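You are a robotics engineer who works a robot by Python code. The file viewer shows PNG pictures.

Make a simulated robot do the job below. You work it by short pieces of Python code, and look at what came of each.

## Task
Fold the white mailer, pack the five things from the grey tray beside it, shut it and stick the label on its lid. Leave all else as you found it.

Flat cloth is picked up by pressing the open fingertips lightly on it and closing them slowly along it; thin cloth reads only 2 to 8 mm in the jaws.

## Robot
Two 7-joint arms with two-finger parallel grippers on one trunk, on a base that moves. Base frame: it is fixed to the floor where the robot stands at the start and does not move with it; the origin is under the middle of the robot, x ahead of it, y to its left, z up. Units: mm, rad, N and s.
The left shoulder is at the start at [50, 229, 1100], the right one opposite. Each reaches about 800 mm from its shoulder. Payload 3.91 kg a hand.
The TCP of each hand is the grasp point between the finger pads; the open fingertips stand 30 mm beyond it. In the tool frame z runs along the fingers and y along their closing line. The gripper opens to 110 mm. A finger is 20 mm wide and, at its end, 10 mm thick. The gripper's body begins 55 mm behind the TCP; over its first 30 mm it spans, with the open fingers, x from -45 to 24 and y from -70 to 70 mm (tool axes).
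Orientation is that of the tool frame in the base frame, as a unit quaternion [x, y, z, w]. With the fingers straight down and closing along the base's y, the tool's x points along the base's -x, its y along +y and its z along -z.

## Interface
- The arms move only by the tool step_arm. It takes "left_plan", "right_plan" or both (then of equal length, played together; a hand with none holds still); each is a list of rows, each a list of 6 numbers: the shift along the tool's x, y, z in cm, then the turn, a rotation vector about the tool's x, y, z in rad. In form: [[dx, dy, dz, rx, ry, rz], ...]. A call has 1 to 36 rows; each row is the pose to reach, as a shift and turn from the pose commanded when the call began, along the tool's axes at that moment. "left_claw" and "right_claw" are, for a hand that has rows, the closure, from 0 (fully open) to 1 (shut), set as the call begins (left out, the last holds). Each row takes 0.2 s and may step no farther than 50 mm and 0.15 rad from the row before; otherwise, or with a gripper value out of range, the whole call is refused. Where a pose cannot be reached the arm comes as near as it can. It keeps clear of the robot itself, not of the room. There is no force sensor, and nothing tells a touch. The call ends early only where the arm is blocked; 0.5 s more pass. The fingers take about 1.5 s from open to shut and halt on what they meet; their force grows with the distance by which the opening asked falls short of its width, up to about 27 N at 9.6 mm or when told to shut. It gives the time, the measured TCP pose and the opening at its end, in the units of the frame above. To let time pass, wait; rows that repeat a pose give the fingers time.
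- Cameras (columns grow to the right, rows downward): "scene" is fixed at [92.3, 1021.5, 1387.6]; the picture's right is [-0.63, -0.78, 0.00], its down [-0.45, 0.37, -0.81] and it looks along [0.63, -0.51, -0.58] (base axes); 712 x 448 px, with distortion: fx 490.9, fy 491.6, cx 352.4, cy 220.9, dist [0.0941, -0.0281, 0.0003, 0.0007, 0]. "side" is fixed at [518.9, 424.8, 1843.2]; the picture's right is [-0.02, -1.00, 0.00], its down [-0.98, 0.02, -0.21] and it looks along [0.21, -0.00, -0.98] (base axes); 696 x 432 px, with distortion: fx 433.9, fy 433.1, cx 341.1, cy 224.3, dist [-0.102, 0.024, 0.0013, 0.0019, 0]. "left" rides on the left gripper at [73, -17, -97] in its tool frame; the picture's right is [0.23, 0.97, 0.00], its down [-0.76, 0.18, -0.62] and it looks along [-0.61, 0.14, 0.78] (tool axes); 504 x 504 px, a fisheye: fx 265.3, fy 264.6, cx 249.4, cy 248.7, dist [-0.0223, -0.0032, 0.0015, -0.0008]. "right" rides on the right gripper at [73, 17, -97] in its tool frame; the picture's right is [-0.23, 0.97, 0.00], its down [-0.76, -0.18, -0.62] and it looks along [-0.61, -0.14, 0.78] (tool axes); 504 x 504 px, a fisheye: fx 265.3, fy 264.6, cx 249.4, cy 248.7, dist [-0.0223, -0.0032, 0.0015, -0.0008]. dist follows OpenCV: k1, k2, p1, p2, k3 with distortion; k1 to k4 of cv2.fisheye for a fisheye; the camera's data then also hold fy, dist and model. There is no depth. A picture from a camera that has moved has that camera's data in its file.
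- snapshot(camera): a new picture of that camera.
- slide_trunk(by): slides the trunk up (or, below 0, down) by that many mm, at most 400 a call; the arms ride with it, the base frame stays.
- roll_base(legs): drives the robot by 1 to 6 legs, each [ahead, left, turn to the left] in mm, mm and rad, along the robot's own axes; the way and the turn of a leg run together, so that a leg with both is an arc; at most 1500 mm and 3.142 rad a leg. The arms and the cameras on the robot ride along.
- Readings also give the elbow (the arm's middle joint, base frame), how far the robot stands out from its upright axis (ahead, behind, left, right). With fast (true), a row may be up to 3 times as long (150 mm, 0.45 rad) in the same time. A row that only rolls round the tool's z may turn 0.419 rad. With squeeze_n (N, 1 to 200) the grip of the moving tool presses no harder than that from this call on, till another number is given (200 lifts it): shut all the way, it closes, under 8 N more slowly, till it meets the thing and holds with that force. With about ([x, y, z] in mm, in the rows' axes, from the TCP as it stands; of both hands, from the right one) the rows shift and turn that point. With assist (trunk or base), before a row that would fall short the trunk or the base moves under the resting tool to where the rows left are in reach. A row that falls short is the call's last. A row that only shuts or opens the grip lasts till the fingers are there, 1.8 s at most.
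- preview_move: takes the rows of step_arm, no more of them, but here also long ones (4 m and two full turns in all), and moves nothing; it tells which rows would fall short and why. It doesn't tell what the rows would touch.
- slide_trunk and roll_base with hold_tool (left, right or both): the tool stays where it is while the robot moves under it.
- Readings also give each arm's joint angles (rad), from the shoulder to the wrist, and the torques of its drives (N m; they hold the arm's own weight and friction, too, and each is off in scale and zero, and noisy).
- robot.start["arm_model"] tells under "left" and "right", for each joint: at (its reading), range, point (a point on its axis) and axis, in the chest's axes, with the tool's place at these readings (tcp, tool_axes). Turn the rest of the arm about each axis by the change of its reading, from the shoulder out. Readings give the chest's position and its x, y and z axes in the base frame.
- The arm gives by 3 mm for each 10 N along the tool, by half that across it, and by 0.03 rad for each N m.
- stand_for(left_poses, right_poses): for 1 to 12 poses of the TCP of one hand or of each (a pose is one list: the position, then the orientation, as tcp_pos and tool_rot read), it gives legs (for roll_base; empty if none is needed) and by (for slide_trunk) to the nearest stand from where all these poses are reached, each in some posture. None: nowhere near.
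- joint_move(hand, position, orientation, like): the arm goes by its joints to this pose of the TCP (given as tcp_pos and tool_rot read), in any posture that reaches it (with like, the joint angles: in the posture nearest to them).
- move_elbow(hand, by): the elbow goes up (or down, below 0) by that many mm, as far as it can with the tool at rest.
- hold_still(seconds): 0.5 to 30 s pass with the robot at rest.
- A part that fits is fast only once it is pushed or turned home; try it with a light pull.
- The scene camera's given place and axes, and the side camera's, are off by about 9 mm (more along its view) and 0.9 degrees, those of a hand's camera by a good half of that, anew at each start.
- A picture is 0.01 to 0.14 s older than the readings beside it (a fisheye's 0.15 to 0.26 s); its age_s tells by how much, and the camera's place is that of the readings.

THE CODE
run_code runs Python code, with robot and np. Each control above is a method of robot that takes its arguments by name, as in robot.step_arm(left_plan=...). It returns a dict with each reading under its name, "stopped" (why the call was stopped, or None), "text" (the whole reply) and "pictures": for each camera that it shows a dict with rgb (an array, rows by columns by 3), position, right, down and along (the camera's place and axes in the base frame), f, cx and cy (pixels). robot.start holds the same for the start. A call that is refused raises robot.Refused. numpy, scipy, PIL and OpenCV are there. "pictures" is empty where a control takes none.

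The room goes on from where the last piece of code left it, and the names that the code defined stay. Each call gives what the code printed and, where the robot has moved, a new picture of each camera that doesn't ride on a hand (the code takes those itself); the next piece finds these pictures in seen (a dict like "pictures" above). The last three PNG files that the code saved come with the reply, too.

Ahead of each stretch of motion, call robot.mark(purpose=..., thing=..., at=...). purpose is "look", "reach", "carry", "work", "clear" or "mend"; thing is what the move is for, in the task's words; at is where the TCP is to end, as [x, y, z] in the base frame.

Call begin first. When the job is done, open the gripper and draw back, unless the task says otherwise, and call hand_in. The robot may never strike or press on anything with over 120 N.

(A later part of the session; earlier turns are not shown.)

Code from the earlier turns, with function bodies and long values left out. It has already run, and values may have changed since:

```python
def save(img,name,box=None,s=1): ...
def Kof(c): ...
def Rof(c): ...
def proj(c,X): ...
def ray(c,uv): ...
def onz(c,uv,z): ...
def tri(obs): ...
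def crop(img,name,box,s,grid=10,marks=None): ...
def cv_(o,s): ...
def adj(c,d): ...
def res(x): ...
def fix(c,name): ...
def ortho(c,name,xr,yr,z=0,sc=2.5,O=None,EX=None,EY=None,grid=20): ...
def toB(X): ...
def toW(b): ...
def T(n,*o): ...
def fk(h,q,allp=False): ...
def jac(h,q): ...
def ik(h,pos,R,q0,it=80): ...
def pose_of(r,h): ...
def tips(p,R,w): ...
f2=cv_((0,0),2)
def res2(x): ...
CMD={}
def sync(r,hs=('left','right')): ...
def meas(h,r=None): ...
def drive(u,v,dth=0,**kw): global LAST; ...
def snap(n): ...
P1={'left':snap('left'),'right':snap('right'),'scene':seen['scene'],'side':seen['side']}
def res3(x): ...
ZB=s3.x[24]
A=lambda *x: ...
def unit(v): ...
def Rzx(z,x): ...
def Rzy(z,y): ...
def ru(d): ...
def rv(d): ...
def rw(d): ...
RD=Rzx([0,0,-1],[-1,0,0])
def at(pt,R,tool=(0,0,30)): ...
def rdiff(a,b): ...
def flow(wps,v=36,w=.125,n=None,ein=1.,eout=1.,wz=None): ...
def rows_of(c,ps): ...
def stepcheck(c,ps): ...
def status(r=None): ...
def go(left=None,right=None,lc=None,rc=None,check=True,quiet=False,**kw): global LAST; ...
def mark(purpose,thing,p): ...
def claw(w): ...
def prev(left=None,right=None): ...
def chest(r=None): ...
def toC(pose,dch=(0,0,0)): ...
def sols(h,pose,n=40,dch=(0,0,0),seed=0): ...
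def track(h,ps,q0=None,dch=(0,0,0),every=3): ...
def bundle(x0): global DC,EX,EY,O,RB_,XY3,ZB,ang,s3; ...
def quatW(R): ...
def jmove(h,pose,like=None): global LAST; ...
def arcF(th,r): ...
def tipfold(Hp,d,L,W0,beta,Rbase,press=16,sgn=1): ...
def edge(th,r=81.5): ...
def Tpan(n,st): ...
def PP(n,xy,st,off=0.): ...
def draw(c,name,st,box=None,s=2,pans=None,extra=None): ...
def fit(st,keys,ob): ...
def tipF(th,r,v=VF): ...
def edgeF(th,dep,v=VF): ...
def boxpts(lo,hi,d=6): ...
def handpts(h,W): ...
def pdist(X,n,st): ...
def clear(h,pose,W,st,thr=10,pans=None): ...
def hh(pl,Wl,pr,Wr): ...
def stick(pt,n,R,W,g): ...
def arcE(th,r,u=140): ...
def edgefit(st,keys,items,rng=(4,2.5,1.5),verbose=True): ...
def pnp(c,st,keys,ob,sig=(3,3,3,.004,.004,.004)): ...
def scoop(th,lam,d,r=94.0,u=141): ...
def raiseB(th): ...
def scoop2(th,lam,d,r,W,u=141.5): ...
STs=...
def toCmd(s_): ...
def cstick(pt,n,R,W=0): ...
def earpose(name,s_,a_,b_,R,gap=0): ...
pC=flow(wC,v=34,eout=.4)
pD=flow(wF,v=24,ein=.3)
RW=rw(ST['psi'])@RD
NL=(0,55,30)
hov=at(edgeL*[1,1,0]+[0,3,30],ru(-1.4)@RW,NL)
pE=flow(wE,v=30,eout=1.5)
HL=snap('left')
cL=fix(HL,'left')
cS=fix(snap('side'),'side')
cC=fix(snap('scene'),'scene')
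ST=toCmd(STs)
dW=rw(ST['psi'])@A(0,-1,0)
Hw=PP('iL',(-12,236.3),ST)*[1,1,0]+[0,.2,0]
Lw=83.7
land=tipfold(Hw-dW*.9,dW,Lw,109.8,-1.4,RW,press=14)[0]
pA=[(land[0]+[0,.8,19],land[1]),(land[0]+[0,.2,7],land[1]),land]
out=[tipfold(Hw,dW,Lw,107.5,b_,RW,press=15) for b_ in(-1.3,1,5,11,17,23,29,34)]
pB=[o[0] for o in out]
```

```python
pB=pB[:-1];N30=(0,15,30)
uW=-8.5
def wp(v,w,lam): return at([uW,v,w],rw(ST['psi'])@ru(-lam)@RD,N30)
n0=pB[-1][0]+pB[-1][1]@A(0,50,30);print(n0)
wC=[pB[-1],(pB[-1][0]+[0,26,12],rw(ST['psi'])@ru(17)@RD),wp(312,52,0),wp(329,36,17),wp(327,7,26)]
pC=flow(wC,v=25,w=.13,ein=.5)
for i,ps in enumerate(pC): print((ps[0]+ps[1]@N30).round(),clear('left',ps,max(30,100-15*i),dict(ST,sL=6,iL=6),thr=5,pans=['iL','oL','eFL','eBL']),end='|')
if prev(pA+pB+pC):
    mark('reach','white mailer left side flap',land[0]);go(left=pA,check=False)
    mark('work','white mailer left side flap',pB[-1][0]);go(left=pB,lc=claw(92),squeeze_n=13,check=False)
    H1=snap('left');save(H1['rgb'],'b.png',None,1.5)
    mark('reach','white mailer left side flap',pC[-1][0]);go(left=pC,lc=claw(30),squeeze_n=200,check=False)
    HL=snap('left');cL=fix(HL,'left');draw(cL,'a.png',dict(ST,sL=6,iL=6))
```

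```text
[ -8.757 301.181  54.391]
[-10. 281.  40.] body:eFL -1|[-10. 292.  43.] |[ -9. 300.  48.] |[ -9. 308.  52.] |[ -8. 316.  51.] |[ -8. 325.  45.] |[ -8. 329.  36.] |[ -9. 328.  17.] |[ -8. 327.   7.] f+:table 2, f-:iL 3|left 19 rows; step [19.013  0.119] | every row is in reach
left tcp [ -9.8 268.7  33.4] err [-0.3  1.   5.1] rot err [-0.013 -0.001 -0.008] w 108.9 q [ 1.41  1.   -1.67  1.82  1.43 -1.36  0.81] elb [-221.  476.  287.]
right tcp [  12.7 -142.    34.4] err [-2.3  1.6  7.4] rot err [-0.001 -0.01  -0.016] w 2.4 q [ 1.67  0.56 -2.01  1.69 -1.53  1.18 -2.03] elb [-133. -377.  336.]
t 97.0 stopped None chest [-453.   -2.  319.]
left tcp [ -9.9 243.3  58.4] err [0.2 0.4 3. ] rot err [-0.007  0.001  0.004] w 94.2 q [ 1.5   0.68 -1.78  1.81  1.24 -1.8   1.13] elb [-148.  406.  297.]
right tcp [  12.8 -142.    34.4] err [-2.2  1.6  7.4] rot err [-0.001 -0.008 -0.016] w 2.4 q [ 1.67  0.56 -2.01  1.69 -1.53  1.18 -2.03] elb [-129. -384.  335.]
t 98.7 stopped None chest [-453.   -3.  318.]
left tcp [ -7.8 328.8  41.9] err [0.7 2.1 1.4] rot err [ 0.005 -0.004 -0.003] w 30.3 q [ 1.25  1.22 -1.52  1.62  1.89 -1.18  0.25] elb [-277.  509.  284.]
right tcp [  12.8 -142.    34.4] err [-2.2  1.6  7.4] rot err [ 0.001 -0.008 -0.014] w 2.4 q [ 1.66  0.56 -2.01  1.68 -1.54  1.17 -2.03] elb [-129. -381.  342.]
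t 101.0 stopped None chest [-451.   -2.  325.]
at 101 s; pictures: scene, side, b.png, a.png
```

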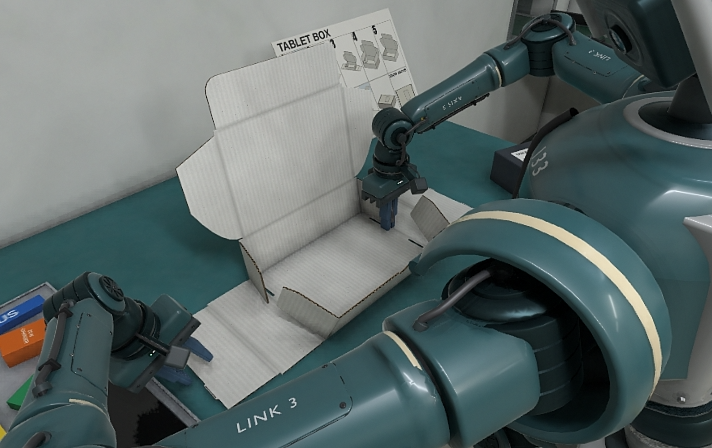

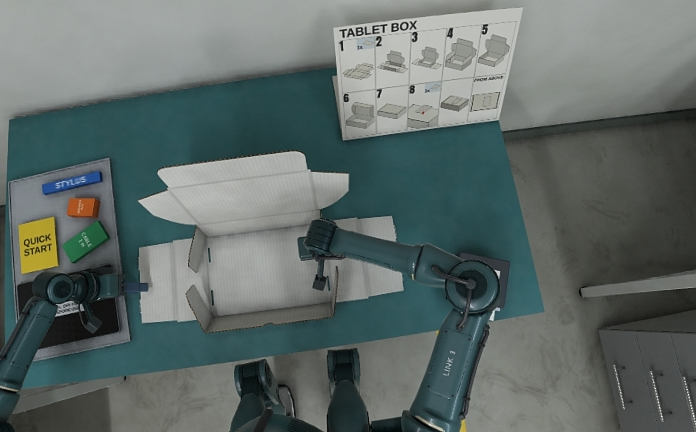

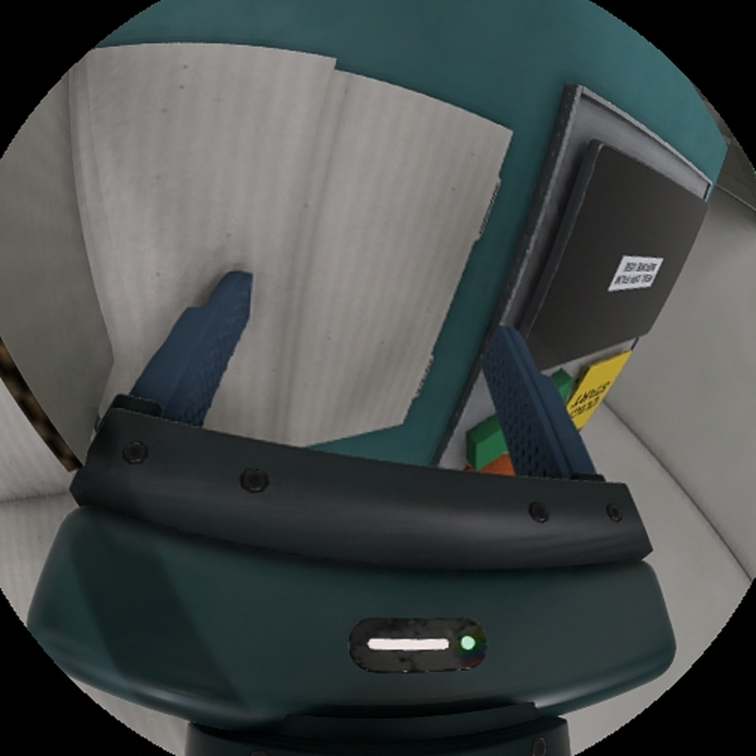

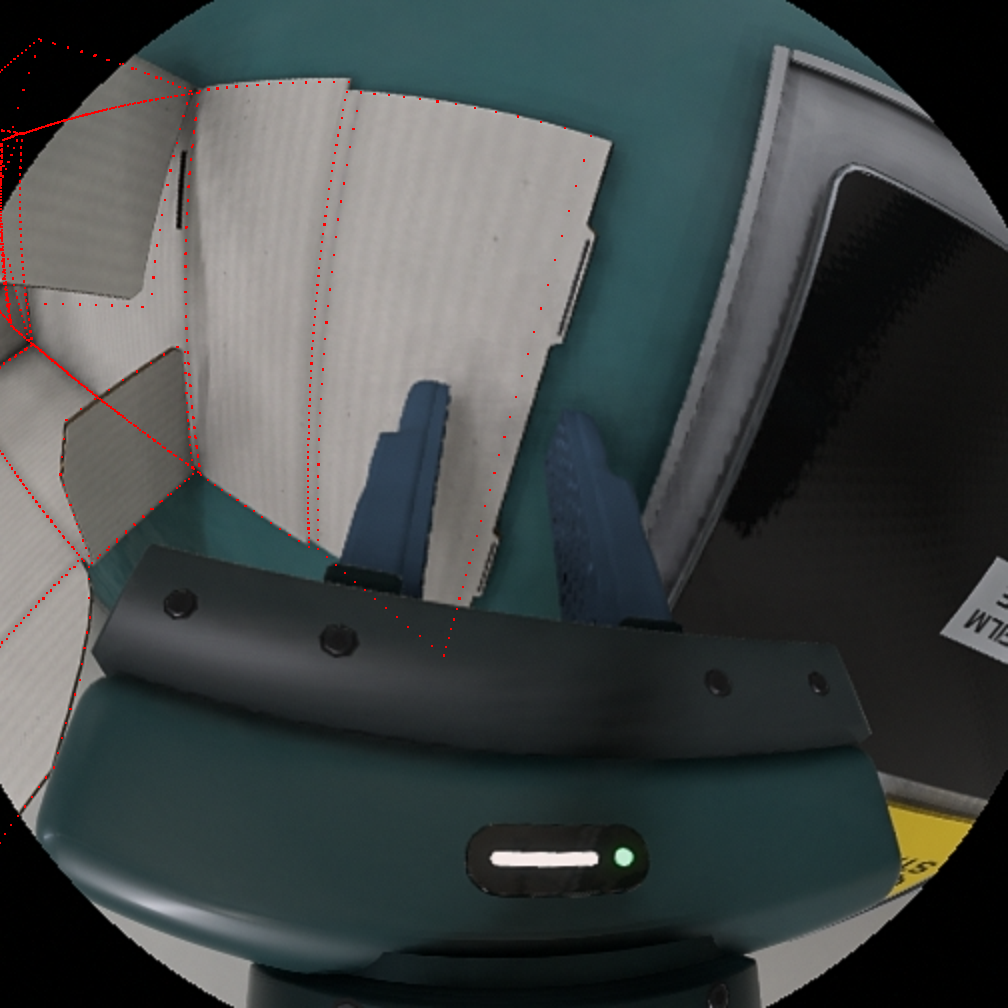

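```python
s_=edgefit(ST,['u','v','iL'],[(cL,'oL',(-100,160),(-100,230)),(cL,'iL',(-96.5,242),(-93.3,320)),(cL,'iL',(-92,320),(-72,320)),(cL,'iL',(-34,320),(30,320)),(cL,'oL',(100,160),(100,225))],rng=(5,3,1.5))
draw(cL,'a.png',s_,(130,20,360,320),4)
cS=fix(snap('side'),'side');cC=fix(snap('scene'),'scene')
its=[(cS,'iL',(20,320),(35,320)),(cS,'iL',(-96.5,240),(-93.3,320)),(cS,'iL',(96.5,240),(93.3,320)),(cS,'iR',(-96.5,-240),(-93.3,-320)),(cS,'iR',(-80,-320),(-30,-320)),(cS,'iR',(96.5,-250),(93.3,-320)),(cS,'oR',(-100,-160),(-100,-230))]
STs=edgefit(STs,['u','v','psi'],its)
crop(cC['rgb'],'b.png',(150,270,330,420),7);crop(P1['scene']['rgb'],'c.png',(150,270,330,420),7)
```

```text
{'u': -5.4, 'v': -3.44, 'iL': -10.49} n 35 med 0.1
{'u': -3.74, 'v': -1.37, 'psi': -1.23} n 47 med 0.12
at 101 s; pictures: a.png, b.png, c.png
```

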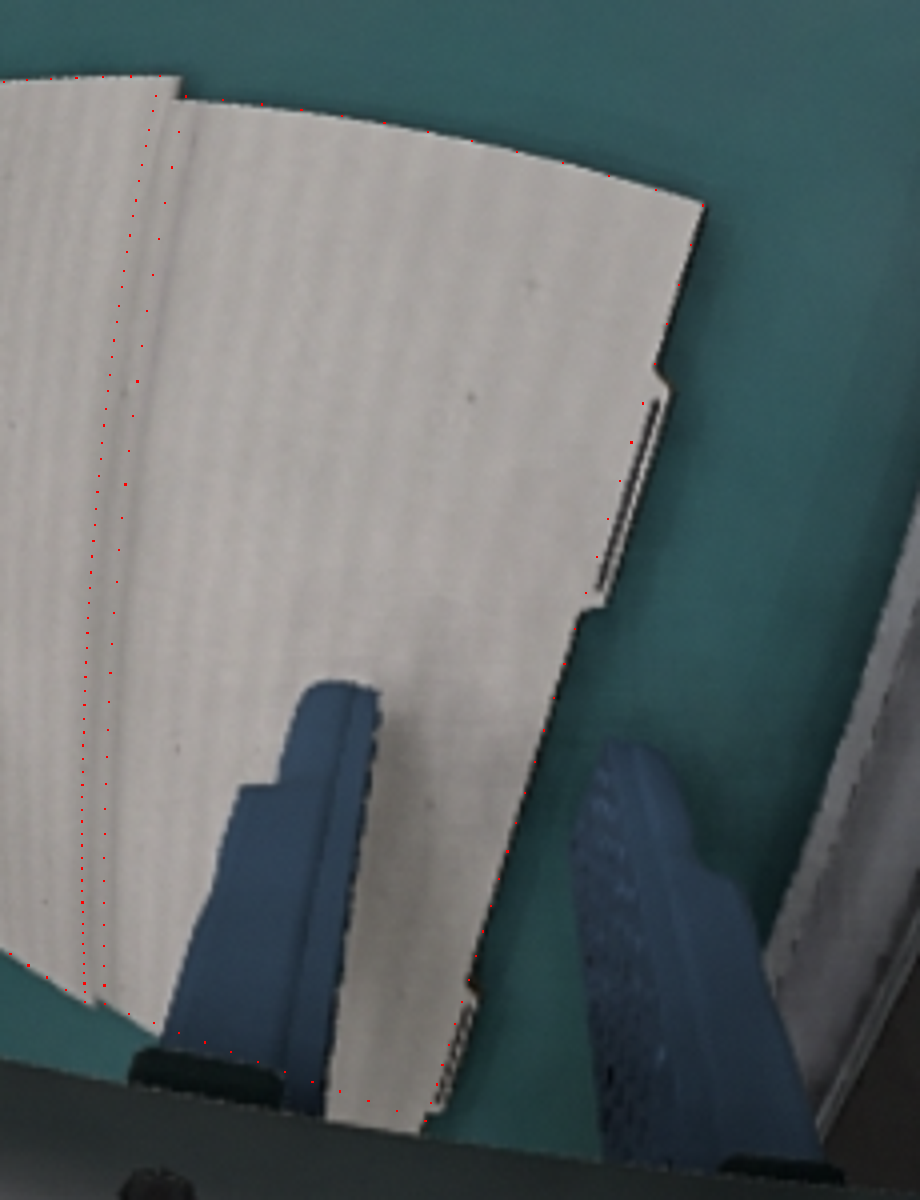

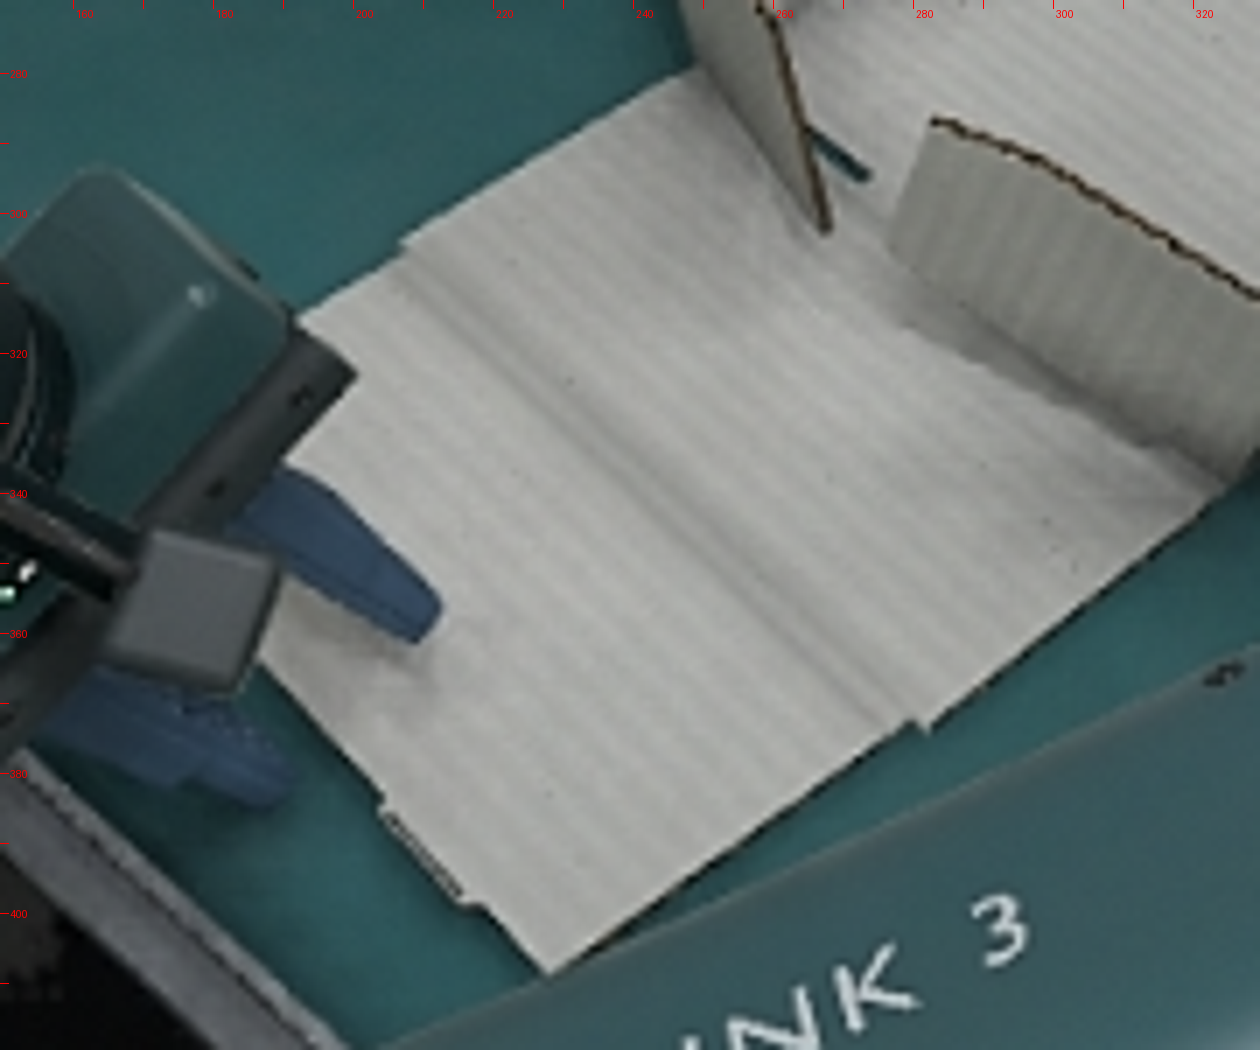

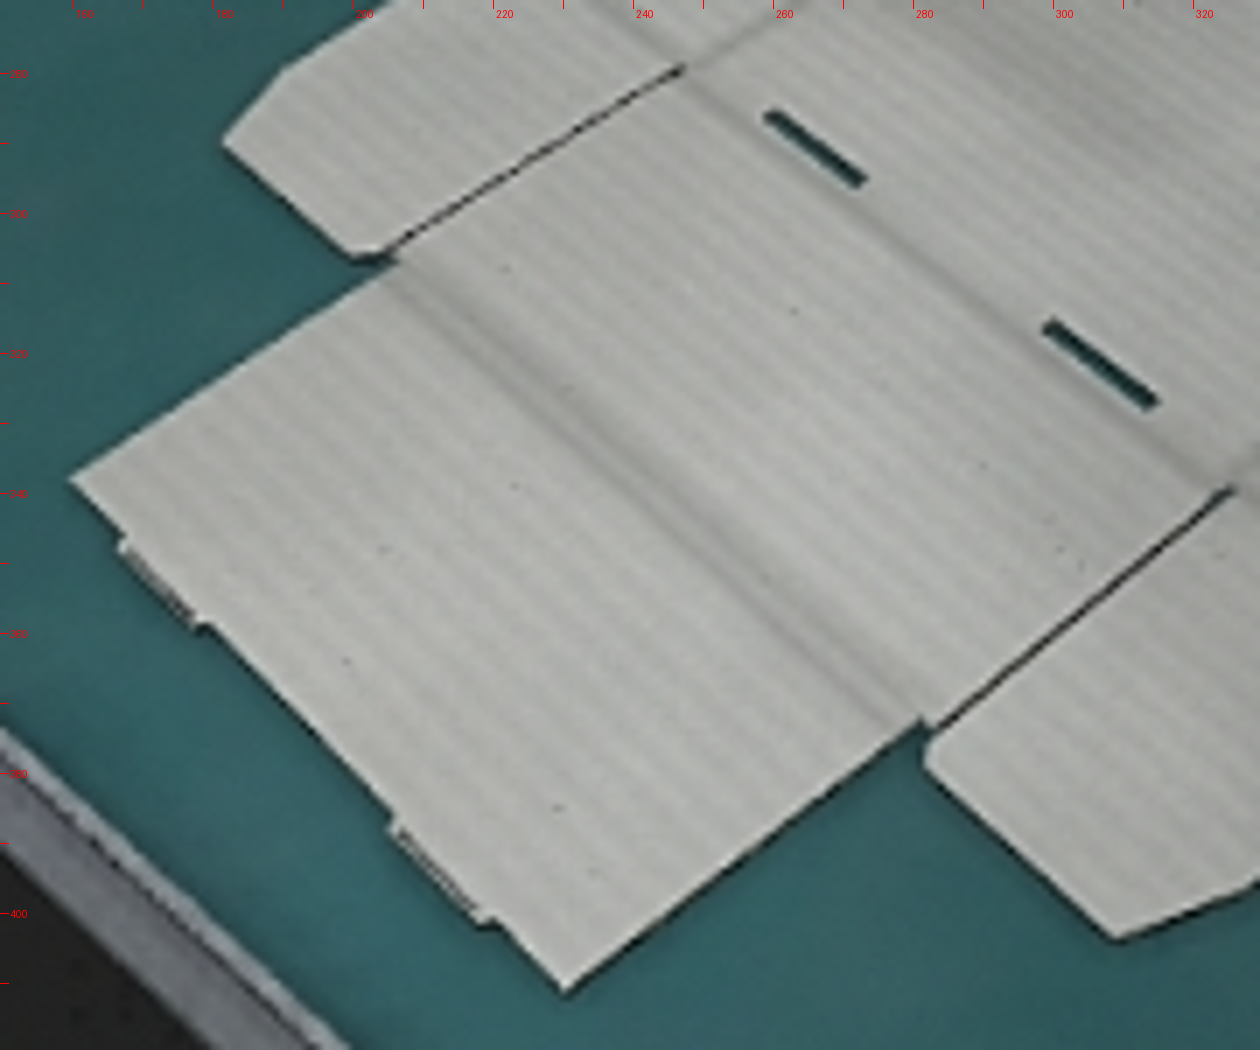

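```python
ST=toCmd(STs);RW=rw(ST['psi'])@RD;dW=rw(ST['psi'])@A(0,-1,0)
Hw=PP('iL',(-10,236.3),ST)*[1,1,0]+[0,.1,0];print(Hw-dW*Lw)
land=tipfold(Hw-dW*.6,dW,Lw,109.8,-1.3,RW,press=15)[0]
pA=flow([CMD['left'],(CMD['left'][0]+[0,-14,16],rw(ST['psi'])@ru(-17)@RD),(land[0]+[0,14,30],rw(ST['psi'])@ru(-5)@RD),(land[0]+[0,1,16],land[1])],n=7,eout=.6)+[(land[0]+[0,.2,7],land[1]),land]
sq=tipfold(Hw+dW*.8,dW,Lw,107.5,-1.2,RW,press=17)[0]
if prev(pA+[sq]):
    mark('mend','white mailer left side flap',land[0]);go(left=pA,lc=0,check=False)
    go(left=[sq,sq,sq],lc=claw(90),squeeze_n=16,check=False)
    HL=snap('left');crop(HL['rgb'],'a.png',(120,150,420,330),5)
```

```text
[ -6.869 321.171   0.   ]
left 10 rows; step [12.833  0.075] | every row is in reach
left tcp [ -7.8 267.1  34.4] err [ 0.2 -0.4  6.3] rot err [-0.011 -0.008 -0.002] w 109.0 q [ 1.41  0.99 -1.68  1.82  1.43 -1.35  0.83] elb [-215.  477.  287.]
right tcp [  12.8 -142.    34.4] err [-2.2  1.6  7.4] rot err [ 0.001 -0.008 -0.014] w 2.4 q [ 1.67  0.56 -2.01  1.68 -1.53  1.18 -2.03] elb [-131. -382.  336.]
t 103.2 stopped None chest [-452.   -1.  320.]
left tcp [ -8.3 269.4  33.6] err [-0.3  2.2  5.9] rot err [-0.014  0.     0.004] w 102.2 q [ 1.41  0.99 -1.68  1.81  1.43 -1.36  0.83] elb [-217.  472.  291.]
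right tcp [  12.8 -142.1   34.4] err [-2.2  1.5  7.4] rot err [ 0.001 -0.008 -0.014] w 2.4 q [ 1.67  0.56 -2.01  1.68 -1.53  1.18 -2.03] elb [-131. -382.  336.]
t 104.4 stopped None chest [-452.   -1.  320.]
at 105 s; pictures: scene, side, a.png
```

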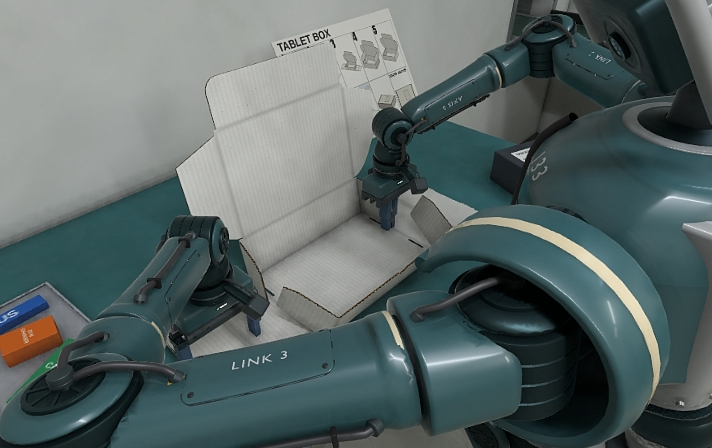

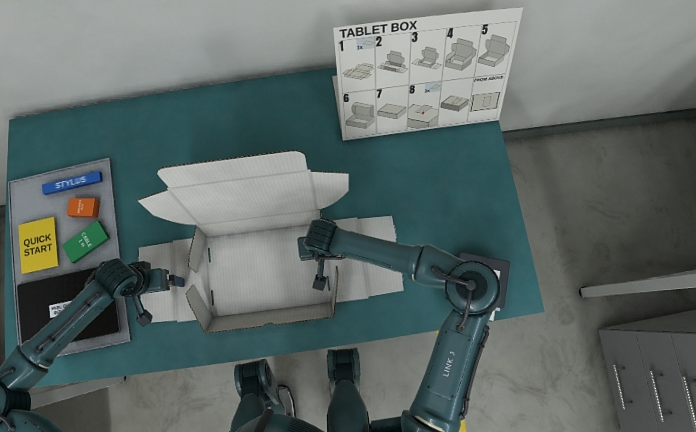

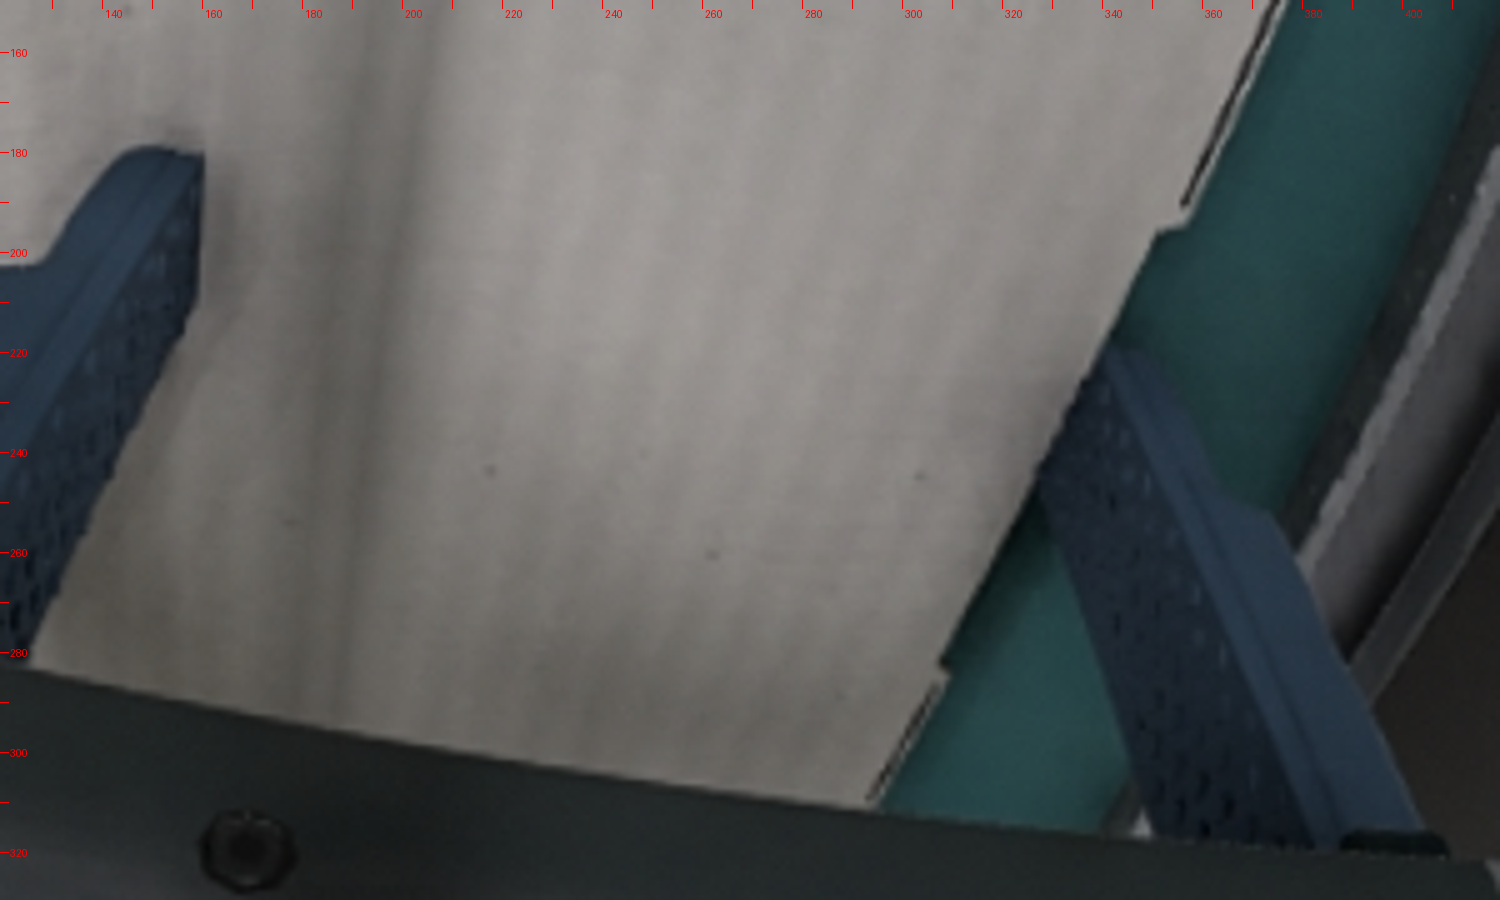

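```python
out=[tipfold(Hw+dW*1.8,dW,Lw,102.3,b_,RW,press=17) for b_ in(0,2.5,6,10,14.5,19,24,29)]
pB=[o[0] for o in out];print(CMD['left'][0],pB[0][0],out[-1][1:])
mark('work','white mailer left side flap',pB[-1][0]);go(left=pB,check=False)
H1=snap('left');save(H1['rgb'],'b.png',None,2)
```

```text
[ -8.027 267.205  27.67 ] [ -8.005 268.226  29.   ] (np.float64(96.70634398627111), np.float64(39.2786652083782))
left tcp [ -8.5 246.9  57.6] err [-0.   2.2  3.7] rot err [ 0.002 -0.006  0.004] w 91.1 q [ 1.48  0.68 -1.8   1.79  1.21 -1.79  1.13] elb [-148.  406.  298.]
right tcp [  12.9 -142.1   34.4] err [-2.1  1.5  7.4] rot err [ 0.001 -0.008 -0.014] w 2.4 q [ 1.65  0.56 -2.01  1.68 -1.54  1.16 -2.03] elb [-129. -378.  343.]
t 107.6 stopped None chest [-453.   -1.  327.]
at 108 s; pictures: scene, side, b.png
```

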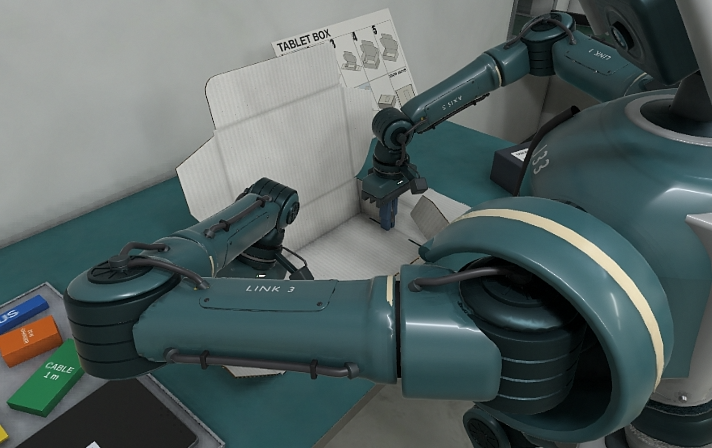

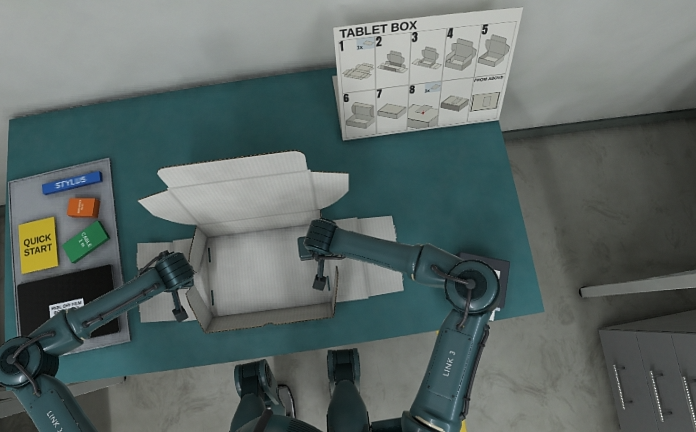

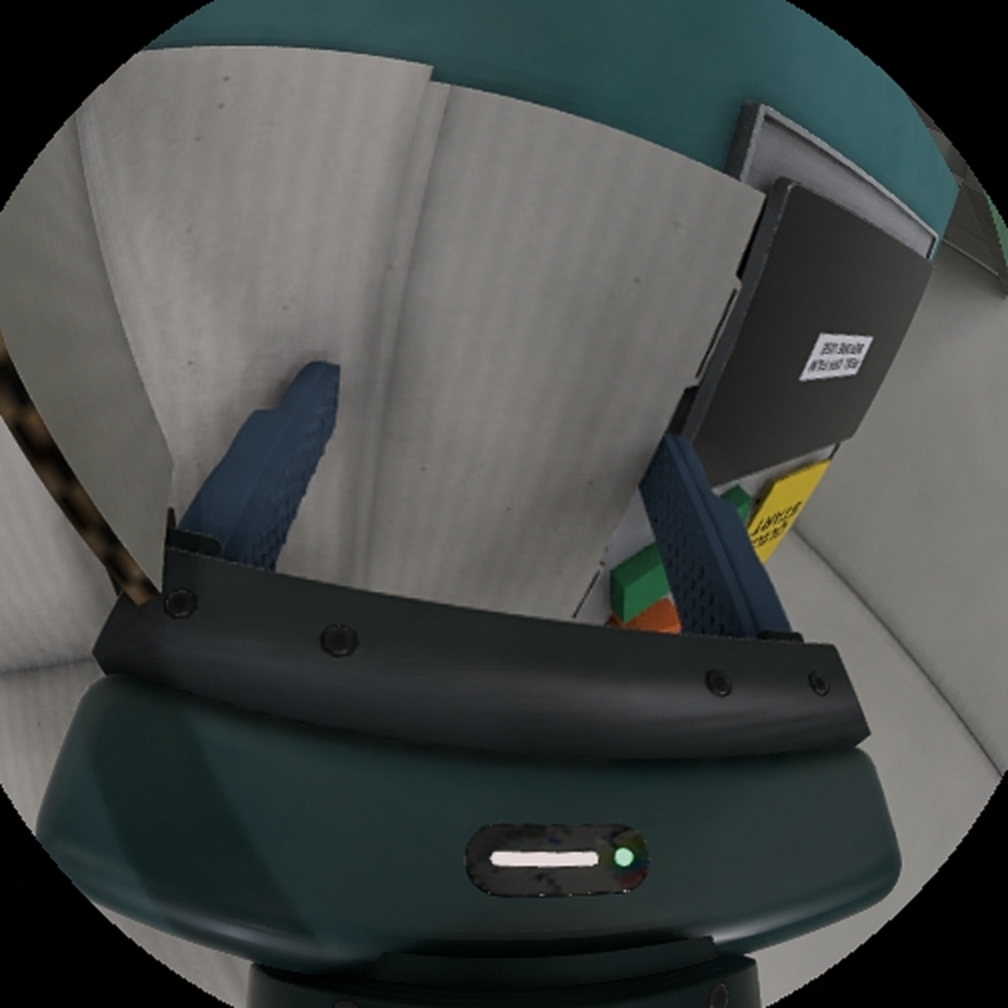

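```python
wC=[CMD['left'],(CMD['left'][0]+[0,26,12],rw(ST['psi'])@ru(17)@RD),wp(312,52,0),wp(329,36,17),wp(325.5,7,26)]
pC=flow(wC,v=25,w=.13,ein=.5)
mark('reach','white mailer left side flap',pC[-1][0]);go(left=pC,lc=claw(30),squeeze_n=200)
HL=snap('left');cL=fix(HL,'left');draw(cL,'a.png',dict(ST,sL=7,iL=7))
cC=fix(snap('scene'),'scene');draw(cC,'b.png',dict(STs,sL=7,iL=7),(140,200,400,420),5)
```

```text
left 9 rows; step [18.859  0.119] | every row is in reach
left tcp [ -9.3 327.1  41.4] err [-0.8  2.   0.9] rot err [0.003 0.    0.005] w 30.3 q [ 1.24  1.22 -1.52  1.62  1.89 -1.18  0.26] elb [-278.  508.  286.]
right tcp [  12.9 -142.1   34.4] err [-2.1  1.5  7.4] rot err [ 0.001 -0.008 -0.014] w 2.4 q [ 1.66  0.56 -2.01  1.68 -1.54  1.16 -2.03] elb [-129. -383.  342.]
t 109.9 stopped None chest [-453.   -3.  327.]
at 110 s; pictures: scene, side, a.png, b.png
```

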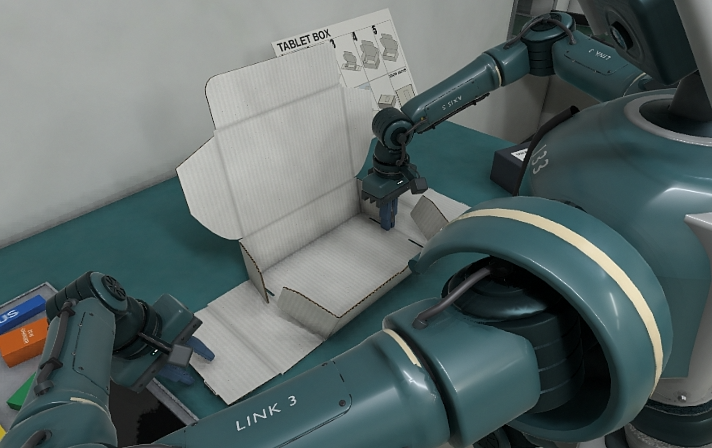

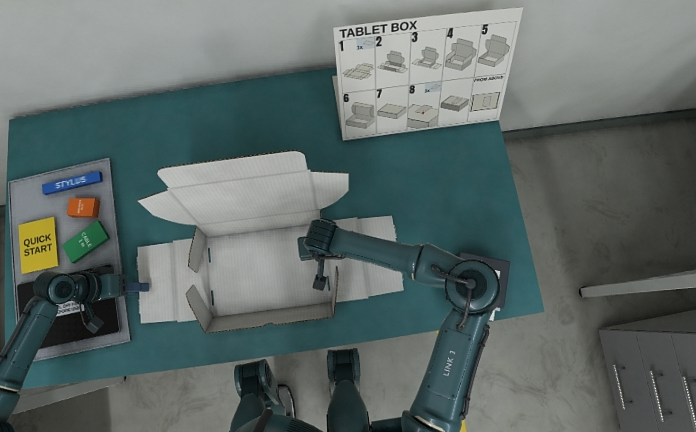

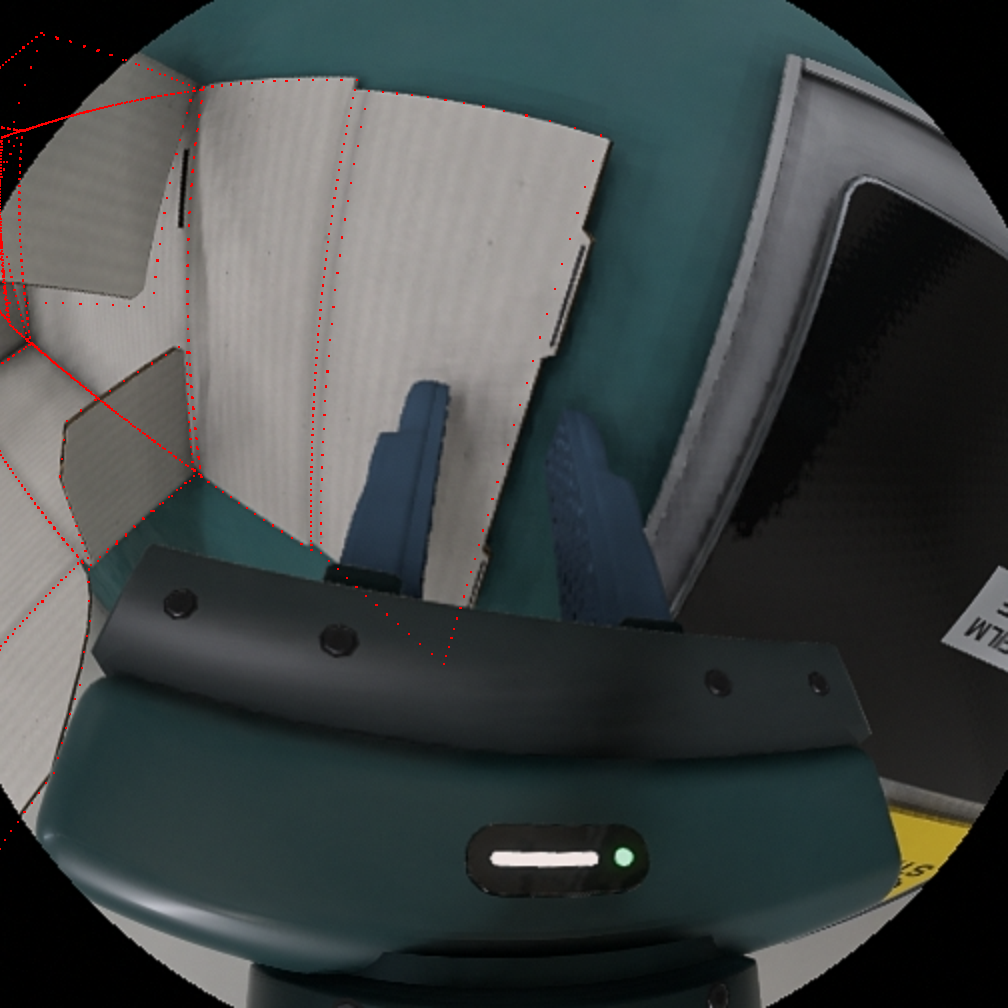

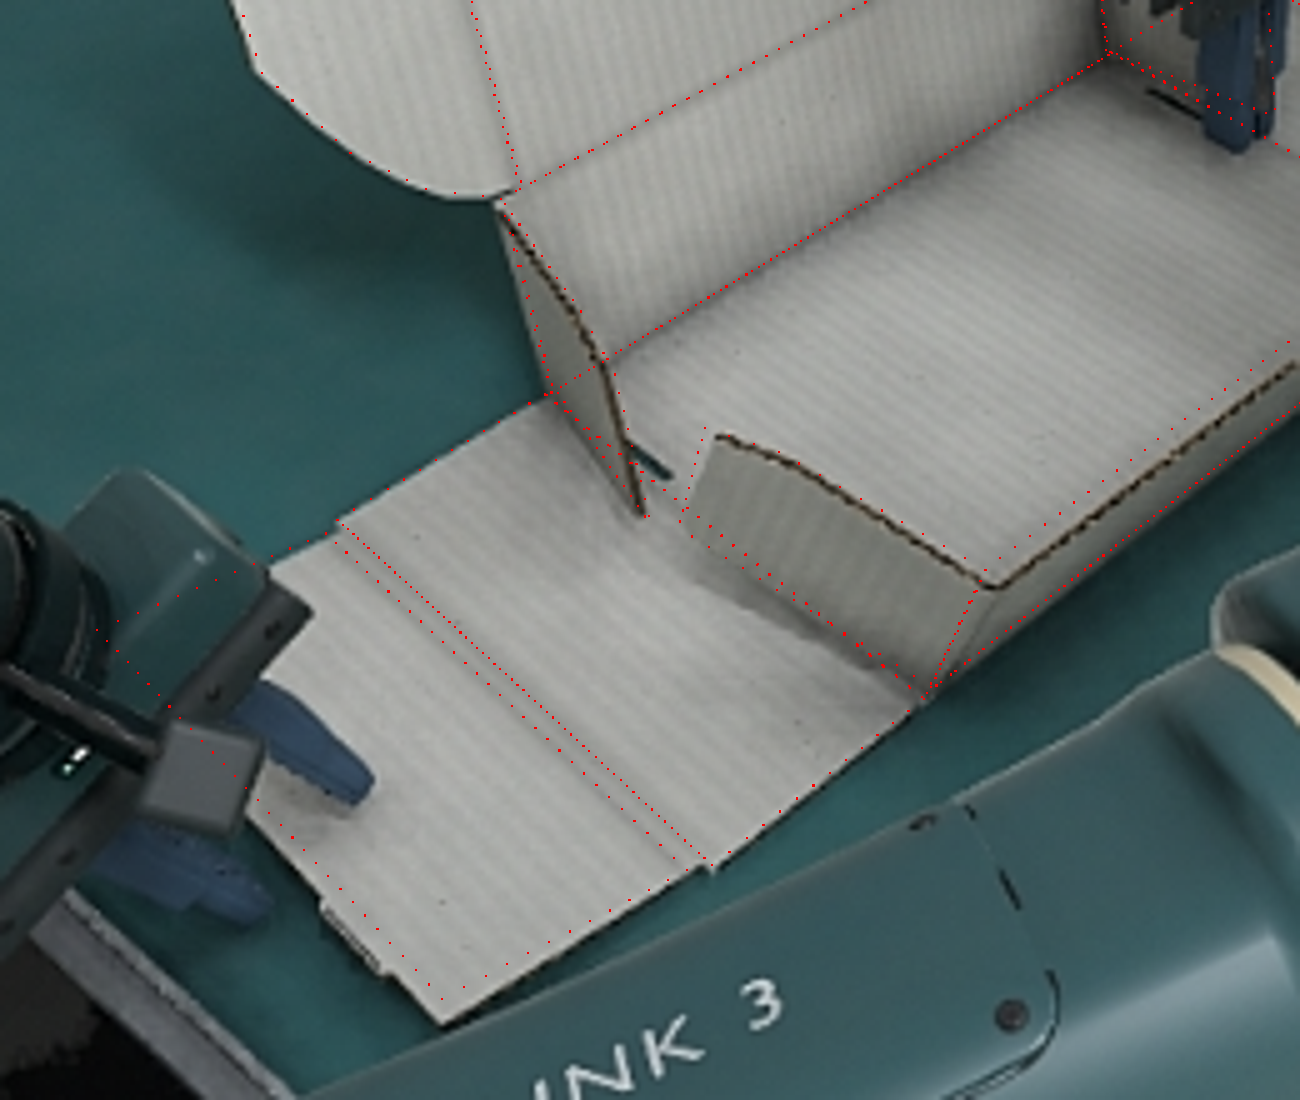

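```python
STs=fit(STs,['F','eFL'],[(cC,'F',(-181.5,146),cv_((140,200),5)(995,588)),(cC,'eFL',(-164,240.4),cv_((140,200),5)(717,437))])
s_=fit(dict(STs,sL=0),['iL'],[(cC,'iL',(-93.3,320),cv_((140,200),5)(443,1020))])
ST=toCmd(STs)
crop(HL['rgb'],'a.png',(240,170,320,260),12)
camc=toB(HL['position']);Rm=meas('left')[1];tcp_c=camc-Rm@A(73,-17.5,-97.3);print('tcp by cam',tcp_c,'read',meas('left')[0],'cmd',CMD['left'][0])
for px in[(541,362),(525,412),(510,460)]: print(toB(onz(cL,f2(*px),ZB+12.3)))
print('N pad edge by cam',tcp_c+Rm@N30)
```

```text
{'F': 65.0, 'eFL': 70.4} res 0.9
{'iL': 8.8} res 0.3
tcp by cam [ -8.659 323.898  40.987] read [ -9.289 327.143  41.418] cmd [ -8.507 325.169  40.539]
[-30.611 318.409  12.3  ]
[-15.094 317.876  12.3  ]
[  1.339 317.409  12.3  ]
N pad edge by cam [ -8.661 324.336   7.449]
at 110 s; pictures: a.png
```

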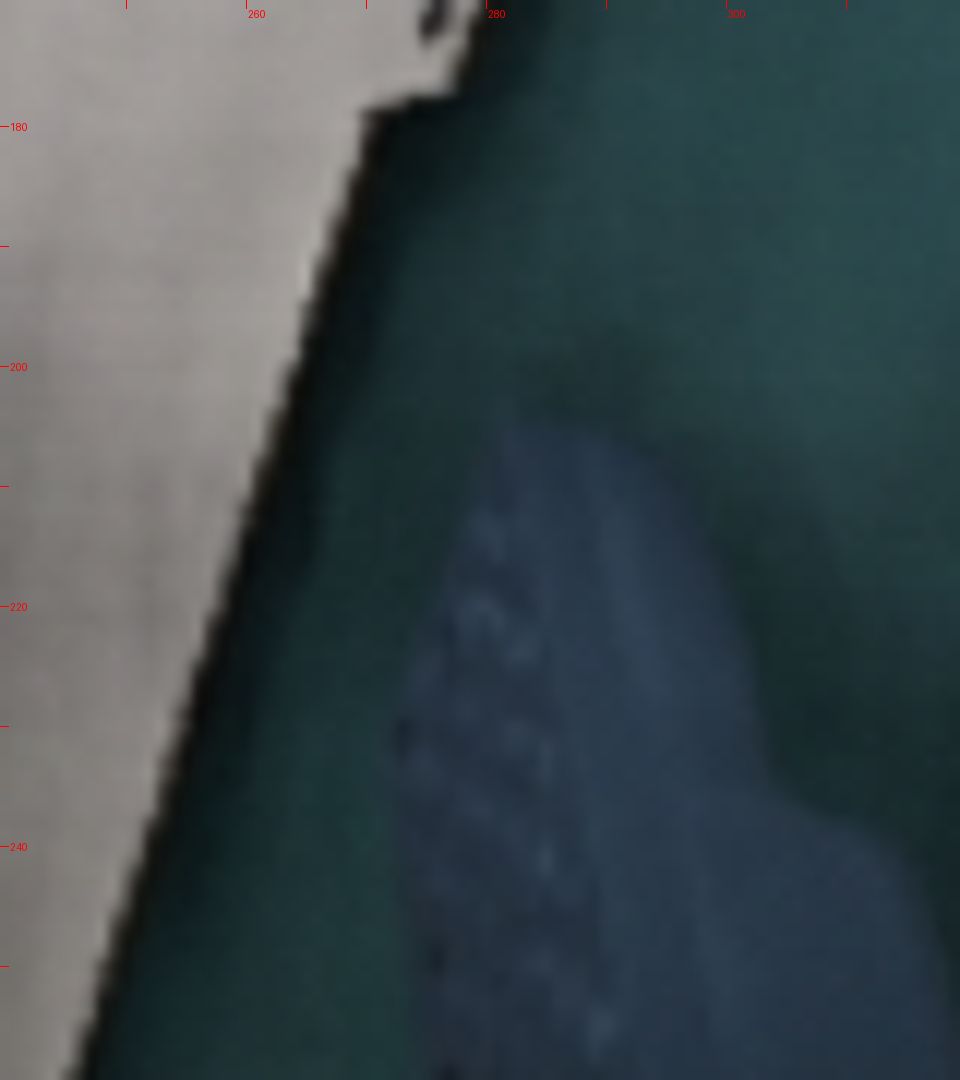

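```python
import math
LO,LS,LI,TH=84.7,6.5,80.5,1.4
def chain(a,g1,g2):
    p1=A(LO*math.cos(a),LO*math.sin(a));p2=p1+LS*A(math.cos(a+g1),math.sin(a+g1));f=a+g1+g2
    return p1,p2,A(math.cos(f),math.sin(f))
def simwing(path,mu=1.,q0=(0,3.5,3.5),mx0=(0,19,19),W=30,sub=260,earM=.0,log=None):
    """path: rows (s,w,lean deg) of the pushing pad's tip edge; s outward from the wall's crease, w above the hinge"""
    q=np.radians(q0);mx=np.radians(mx0);K=215.;kc=6.;br={};out=[]
    fing=np.array([[0,0],[10,0],[10,25],[13.5,25],[13.5,85],[0,85]],float)
    for r0,r1 in zip(path,path[1:]):
        for t in np.linspace(0,1,sub):
            s_,w_,l_=np.array(r0)*(1-t)+np.array(r1)*t;l=math.radians(l_)
            ey_=A(math.cos(l),-math.sin(l));ez_=A(math.sin(l),math.cos(l));T_=A(s_,w_)
            for it in range(3):
                p1,p2,d=chain(*q);n=A(d[1],-d[0]);J=[A(0,0),p1,p2];cons=[]
                tip=p2+d*LI+n*TH;y,z=(tip-T_)@ey_,(tip-T_)@ez_
                if 0<y<5 and z>0: cons.append(('tip',tip,-ey_,y,z,ez_))
                for k,(yy,zz) in enumerate(fing[[0,1,3]]):
                    P=T_+yy*ey_+zz*ez_;r=(P-p2)@d;h=(P-p2)@n-TH
                    if 0<r<LI and -3<h<0: cons.append((k,P,-n,-h,r,-d))
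                E=A(-3.3,80.);r=(E-p2)@d;h=-(E-p2)@n-2.8
                if 0<r<LI and -4<h<0: cons.append(('ear',E,n,-h,r,-d))
                mx=np.maximum(mx,q);q0_=np.clip(np.minimum(.5*mx,.65*(mx-.22)),0,None)
                G=-K*(q-q0_);H=np.diag([K]*3)*1.
                c1=p1/2;c2=p2+d*LI/2
                G-=.085*A(c1[0]+c2[0],c2[0]-p1[0],c2[0]-p2[0])
                G[0]-=earM*max(0,min(1,(q[0]-.9)/.67))
                if q[0]<0: G[0]-=2e4*q[0];H[0,0]+=2e4
                if q[0]>1.58: G[0]-=2e4*(q[0]-1.58);H[0,0]+=2e4
                nb={};Ftot=0
                for key,P,nn,pen,co,tt in cons:
                    fn=kc*pen;a0=br.get(key,co);m_=.4 if key=='ear' else mu
                    ft=np.clip(-kc*(co-a0),-m_*fn,m_*fn);nb[key]=co+ft/kc
                    Fv=nn*fn+tt*ft;Ftot+=np.linalg.norm(Fv)*(key!='ear')
                    Jn=A(*[(P-j)[0]*nn[1]-(P-j)[1]*nn[0] for j in J]);Jt=A(*[(P-j)[0]*tt[1]-(P-j)[1]*tt[0] for j in J])
                    G+=Jn*fn+Jt*ft;H+=kc*(np.outer(Jn,Jn)+np.outer(Jt,Jt))
                dq=np.linalg.solve(H+np.eye(3)*300,G);q=q+np.clip(dq,-.004,.004)
            br=nb
        out.append((np.degrees(q[0]).round(),np.degrees(q[1]+q[2]).round(),[(c_[0],round(c_[4])) for c_ in cons],round(Ftot,1)))
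    return out
def wtip(al,ga,lam,d=None,r=None,inter=0):
    a_,g_=np.radians([al,ga]);p1,p2,dd=chain(a_,g_/2,g_/2);n=A(dd[1],-dd[0]);l=np.radians(lam)
    ey_=A(np.cos(l),-np.sin(l));ez_=A(np.sin(l),np.cos(l))
    if d is not None: P=p2+dd*LI+n*TH-ez_*d-ey_*inter
    else:
        P=p2+dd*r+n*TH
        if ey_@n<0: P=P-10*ey_
    return (round(P[0],1),round(P[1],1),lam)
wpath=[(176,3.2,20),wtip(0,6.5,19,d=5,inter=1.3),wtip(0,12,21,d=5,inter=1.5),wtip(2,22,25,d=6,inter=1),wtip(6,35,27,d=11),wtip(13,48,25,d=18),wtip(22,58,19,r=57),wtip(36,62,12,r=55),wtip(52,63,6,r=54),wtip(67,64,2,r=53),wtip(80,68,0,r=53),wtip(88,80,0,r=53),wtip(90,100,0,r=55),wtip(90,122,0,r=58),wtip(90,143,0,r=62),wtip(90,160,0,r=70)]
for mu in(.6,1.,1.5):
    print('mu',mu)
    for p_,o in zip(wpath[1:],simwing(wpath,mu,earM=60,sub=120)): print(tuple(float(x) for x in p_),[float(o[0]),float(o[1])],o[2],o[3])
```

```text
mu 0.6
(168.5, 3.8, 19.0) [-0.0, 7.0] [('tip', 5)] 8.3
(167.0, 11.9, 21.0) [-0.0, 13.0] [('tip', 5)] 8.6
(161.6, 30.9, 25.0) [2.0, 23.0] [('tip', 7)] 1.2
(146.9, 53.4, 27.0) [8.0, 31.0] [('tip', 13)] 1.1
(120.4, 76.4, 25.0) [16.0, 43.0] [('tip', 21)] 1.0
(93.9, 92.7, 19.0) [26.0, 50.0] [(0, 52)] 1.4
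(64.8, 110.4, 12.0) [39.0, 56.0] [(0, 51)] 1.4
(31.3, 122.7, 6.0) [54.0, 58.0] [(0, 51)] 1.3
(-1.6, 125.3, 2.0) [68.0, 61.0] [(0, 51)] 1.3
(-32.1, 118.6, 0.0) [78.0, 71.0] [(0, 56)] 1.4
(-52.6, 102.2, 0.0) [76.0, 93.0] [(0, 71)] 1.3
(-69.4, 80.7, 0.0) [78.0, 109.0] [(1, 73)] 1.5
(-65.6, 58.3, 0.0) [76.0, 126.0] [(1, 78), ('ear', 22)] 7.6
(-54.6, 38.1, 0.0) [75.0, 127.0] [(2, 64), ('ear', 22)] 12.1
(-41.7, 20.5, 0.0) [62.0, 106.0] [('tip', 79)] 1.0
mu 1.0
(168.5, 3.8, 19.0) [-0.0, 7.0] [('tip', 5)] 8.3
(167.0, 11.9, 21.0) [-0.0, 13.0] [('tip', 5)] 8.9
(161.6, 30.9, 25.0) [-0.0, 26.0] [('tip', 5)] 3.8
(146.9, 53.4, 27.0) [1.0, 43.0] [('tip', 6)] 1.8
(120.4, 76.4, 25.0) [6.0, 59.0] [('tip', 10), (0, 70)] 1.3
(93.9, 92.7, 19.0) [12.0, 73.0] [(0, 70)] 1.3
(64.8, 110.4, 12.0) [25.0, 78.0] [(0, 70)] 1.2
(31.3, 122.7, 6.0) [40.0, 80.0] [(0, 70)] 1.1
(-1.6, 125.3, 2.0) [55.0, 81.0] [(0, 70)] 1.1
(-32.1, 118.6, 0.0) [68.0, 84.0] [(0, 70)] 1.3
(-52.6, 102.2, 0.0) [76.0, 93.0] [(0, 70)] 1.6
(-69.4, 80.7, 0.0) [84.0, 104.0] [(1, 64)] 1.9
(-65.6, 58.3, 0.0) [81.0, 125.0] [(1, 70), ('ear', 14)] 3.0
(-54.6, 38.1, 0.0) [84.0, 143.0] [(1, 69), ('ear', 10)] 5.2
(-41.7, 20.5, 0.0) [88.0, 159.0] [(1, 71), ('ear', 6)] 2.9
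mu 1.5
(168.5, 3.8, 19.0) [-0.0, 7.0] [('tip', 5)] 8.3
(167.0, 11.9, 21.0) [-0.0, 13.0] [('tip', 5)] 8.9
(161.6, 30.9, 25.0) [-0.0, 26.0] [('tip', 5)] 3.8
(146.9, 53.4, 27.0) [-0.0, 44.0] [('tip', 5)] 2.3
(120.4, 76.4, 25.0) [3.0, 64.0] [(0, 75)] 1.5
(93.9, 92.7, 19.0) [9.0, 78.0] [(0, 75)] 1.3
(64.8, 110.4, 12.0) [22.0, 82.0] [(0, 75)] 1.2
(31.3, 122.7, 6.0) [37.0, 84.0] [(0, 75)] 1.1
(-1.6, 125.3, 2.0) [51.0, 85.0] [(0, 75)] 1.1
(-32.1, 118.6, 0.0) [64.0, 88.0] [(0, 75)] 1.2
(-52.6, 102.2, 0.0) [73.0, 96.0] [(0, 76)] 1.5
(-69.4, 80.7, 0.0) [83.0, 105.0] [(1, 66)] 2.0
(-65.6, 58.3, 0.0) [84.0, 123.0] [(1, 66)] 2.7
(-54.6, 38.1, 0.0) [86.0, 143.0] [(1, 66), ('ear', 7)] 2.9
(-41.7, 20.5, 0.0) [88.0, 159.0] [(1, 71), ('ear', 5)] 3.7
at 110 s; pictures: none, as the robot has not moved
```

```python
import inspect
status()
print(STs)
```

```text
left tcp [ -9.3 327.1  41.4] err [-0.8  2.   0.9] rot err [0.003 0.    0.005] w 30.3 q [ 1.24  1.22 -1.52  1.62  1.89 -1.18  0.26] elb [-278.  508.  286.]
right tcp [  12.9 -142.1   34.4] err [-2.1  1.5  7.4] rot err [ 0.001 -0.008 -0.014] w 2.4 q [ 1.66  0.56 -2.01  1.68 -1.54  1.16 -2.03] elb [-129. -383.  342.]
t 109.9 stopped None chest [-453.   -3.  327.]
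{'u': -3.74, 'v': -1.37, 'psi': -1.23, 'F': 65.0, 'eFR': 77, 'eBR': 90, 'B': 82.2, 'lid': -1.5, 'tuck': 0.1, 'dL': -0.1, 'eBL': 75, 'eFL': 70.4}
at 110 s; pictures: none, as the robot has not moved
```

```python
cs=fix(snap('side'),'side') if 'rgb' in snap('side') else None
```

```text
at 110 s; pictures: none, as the robot has not moved
```

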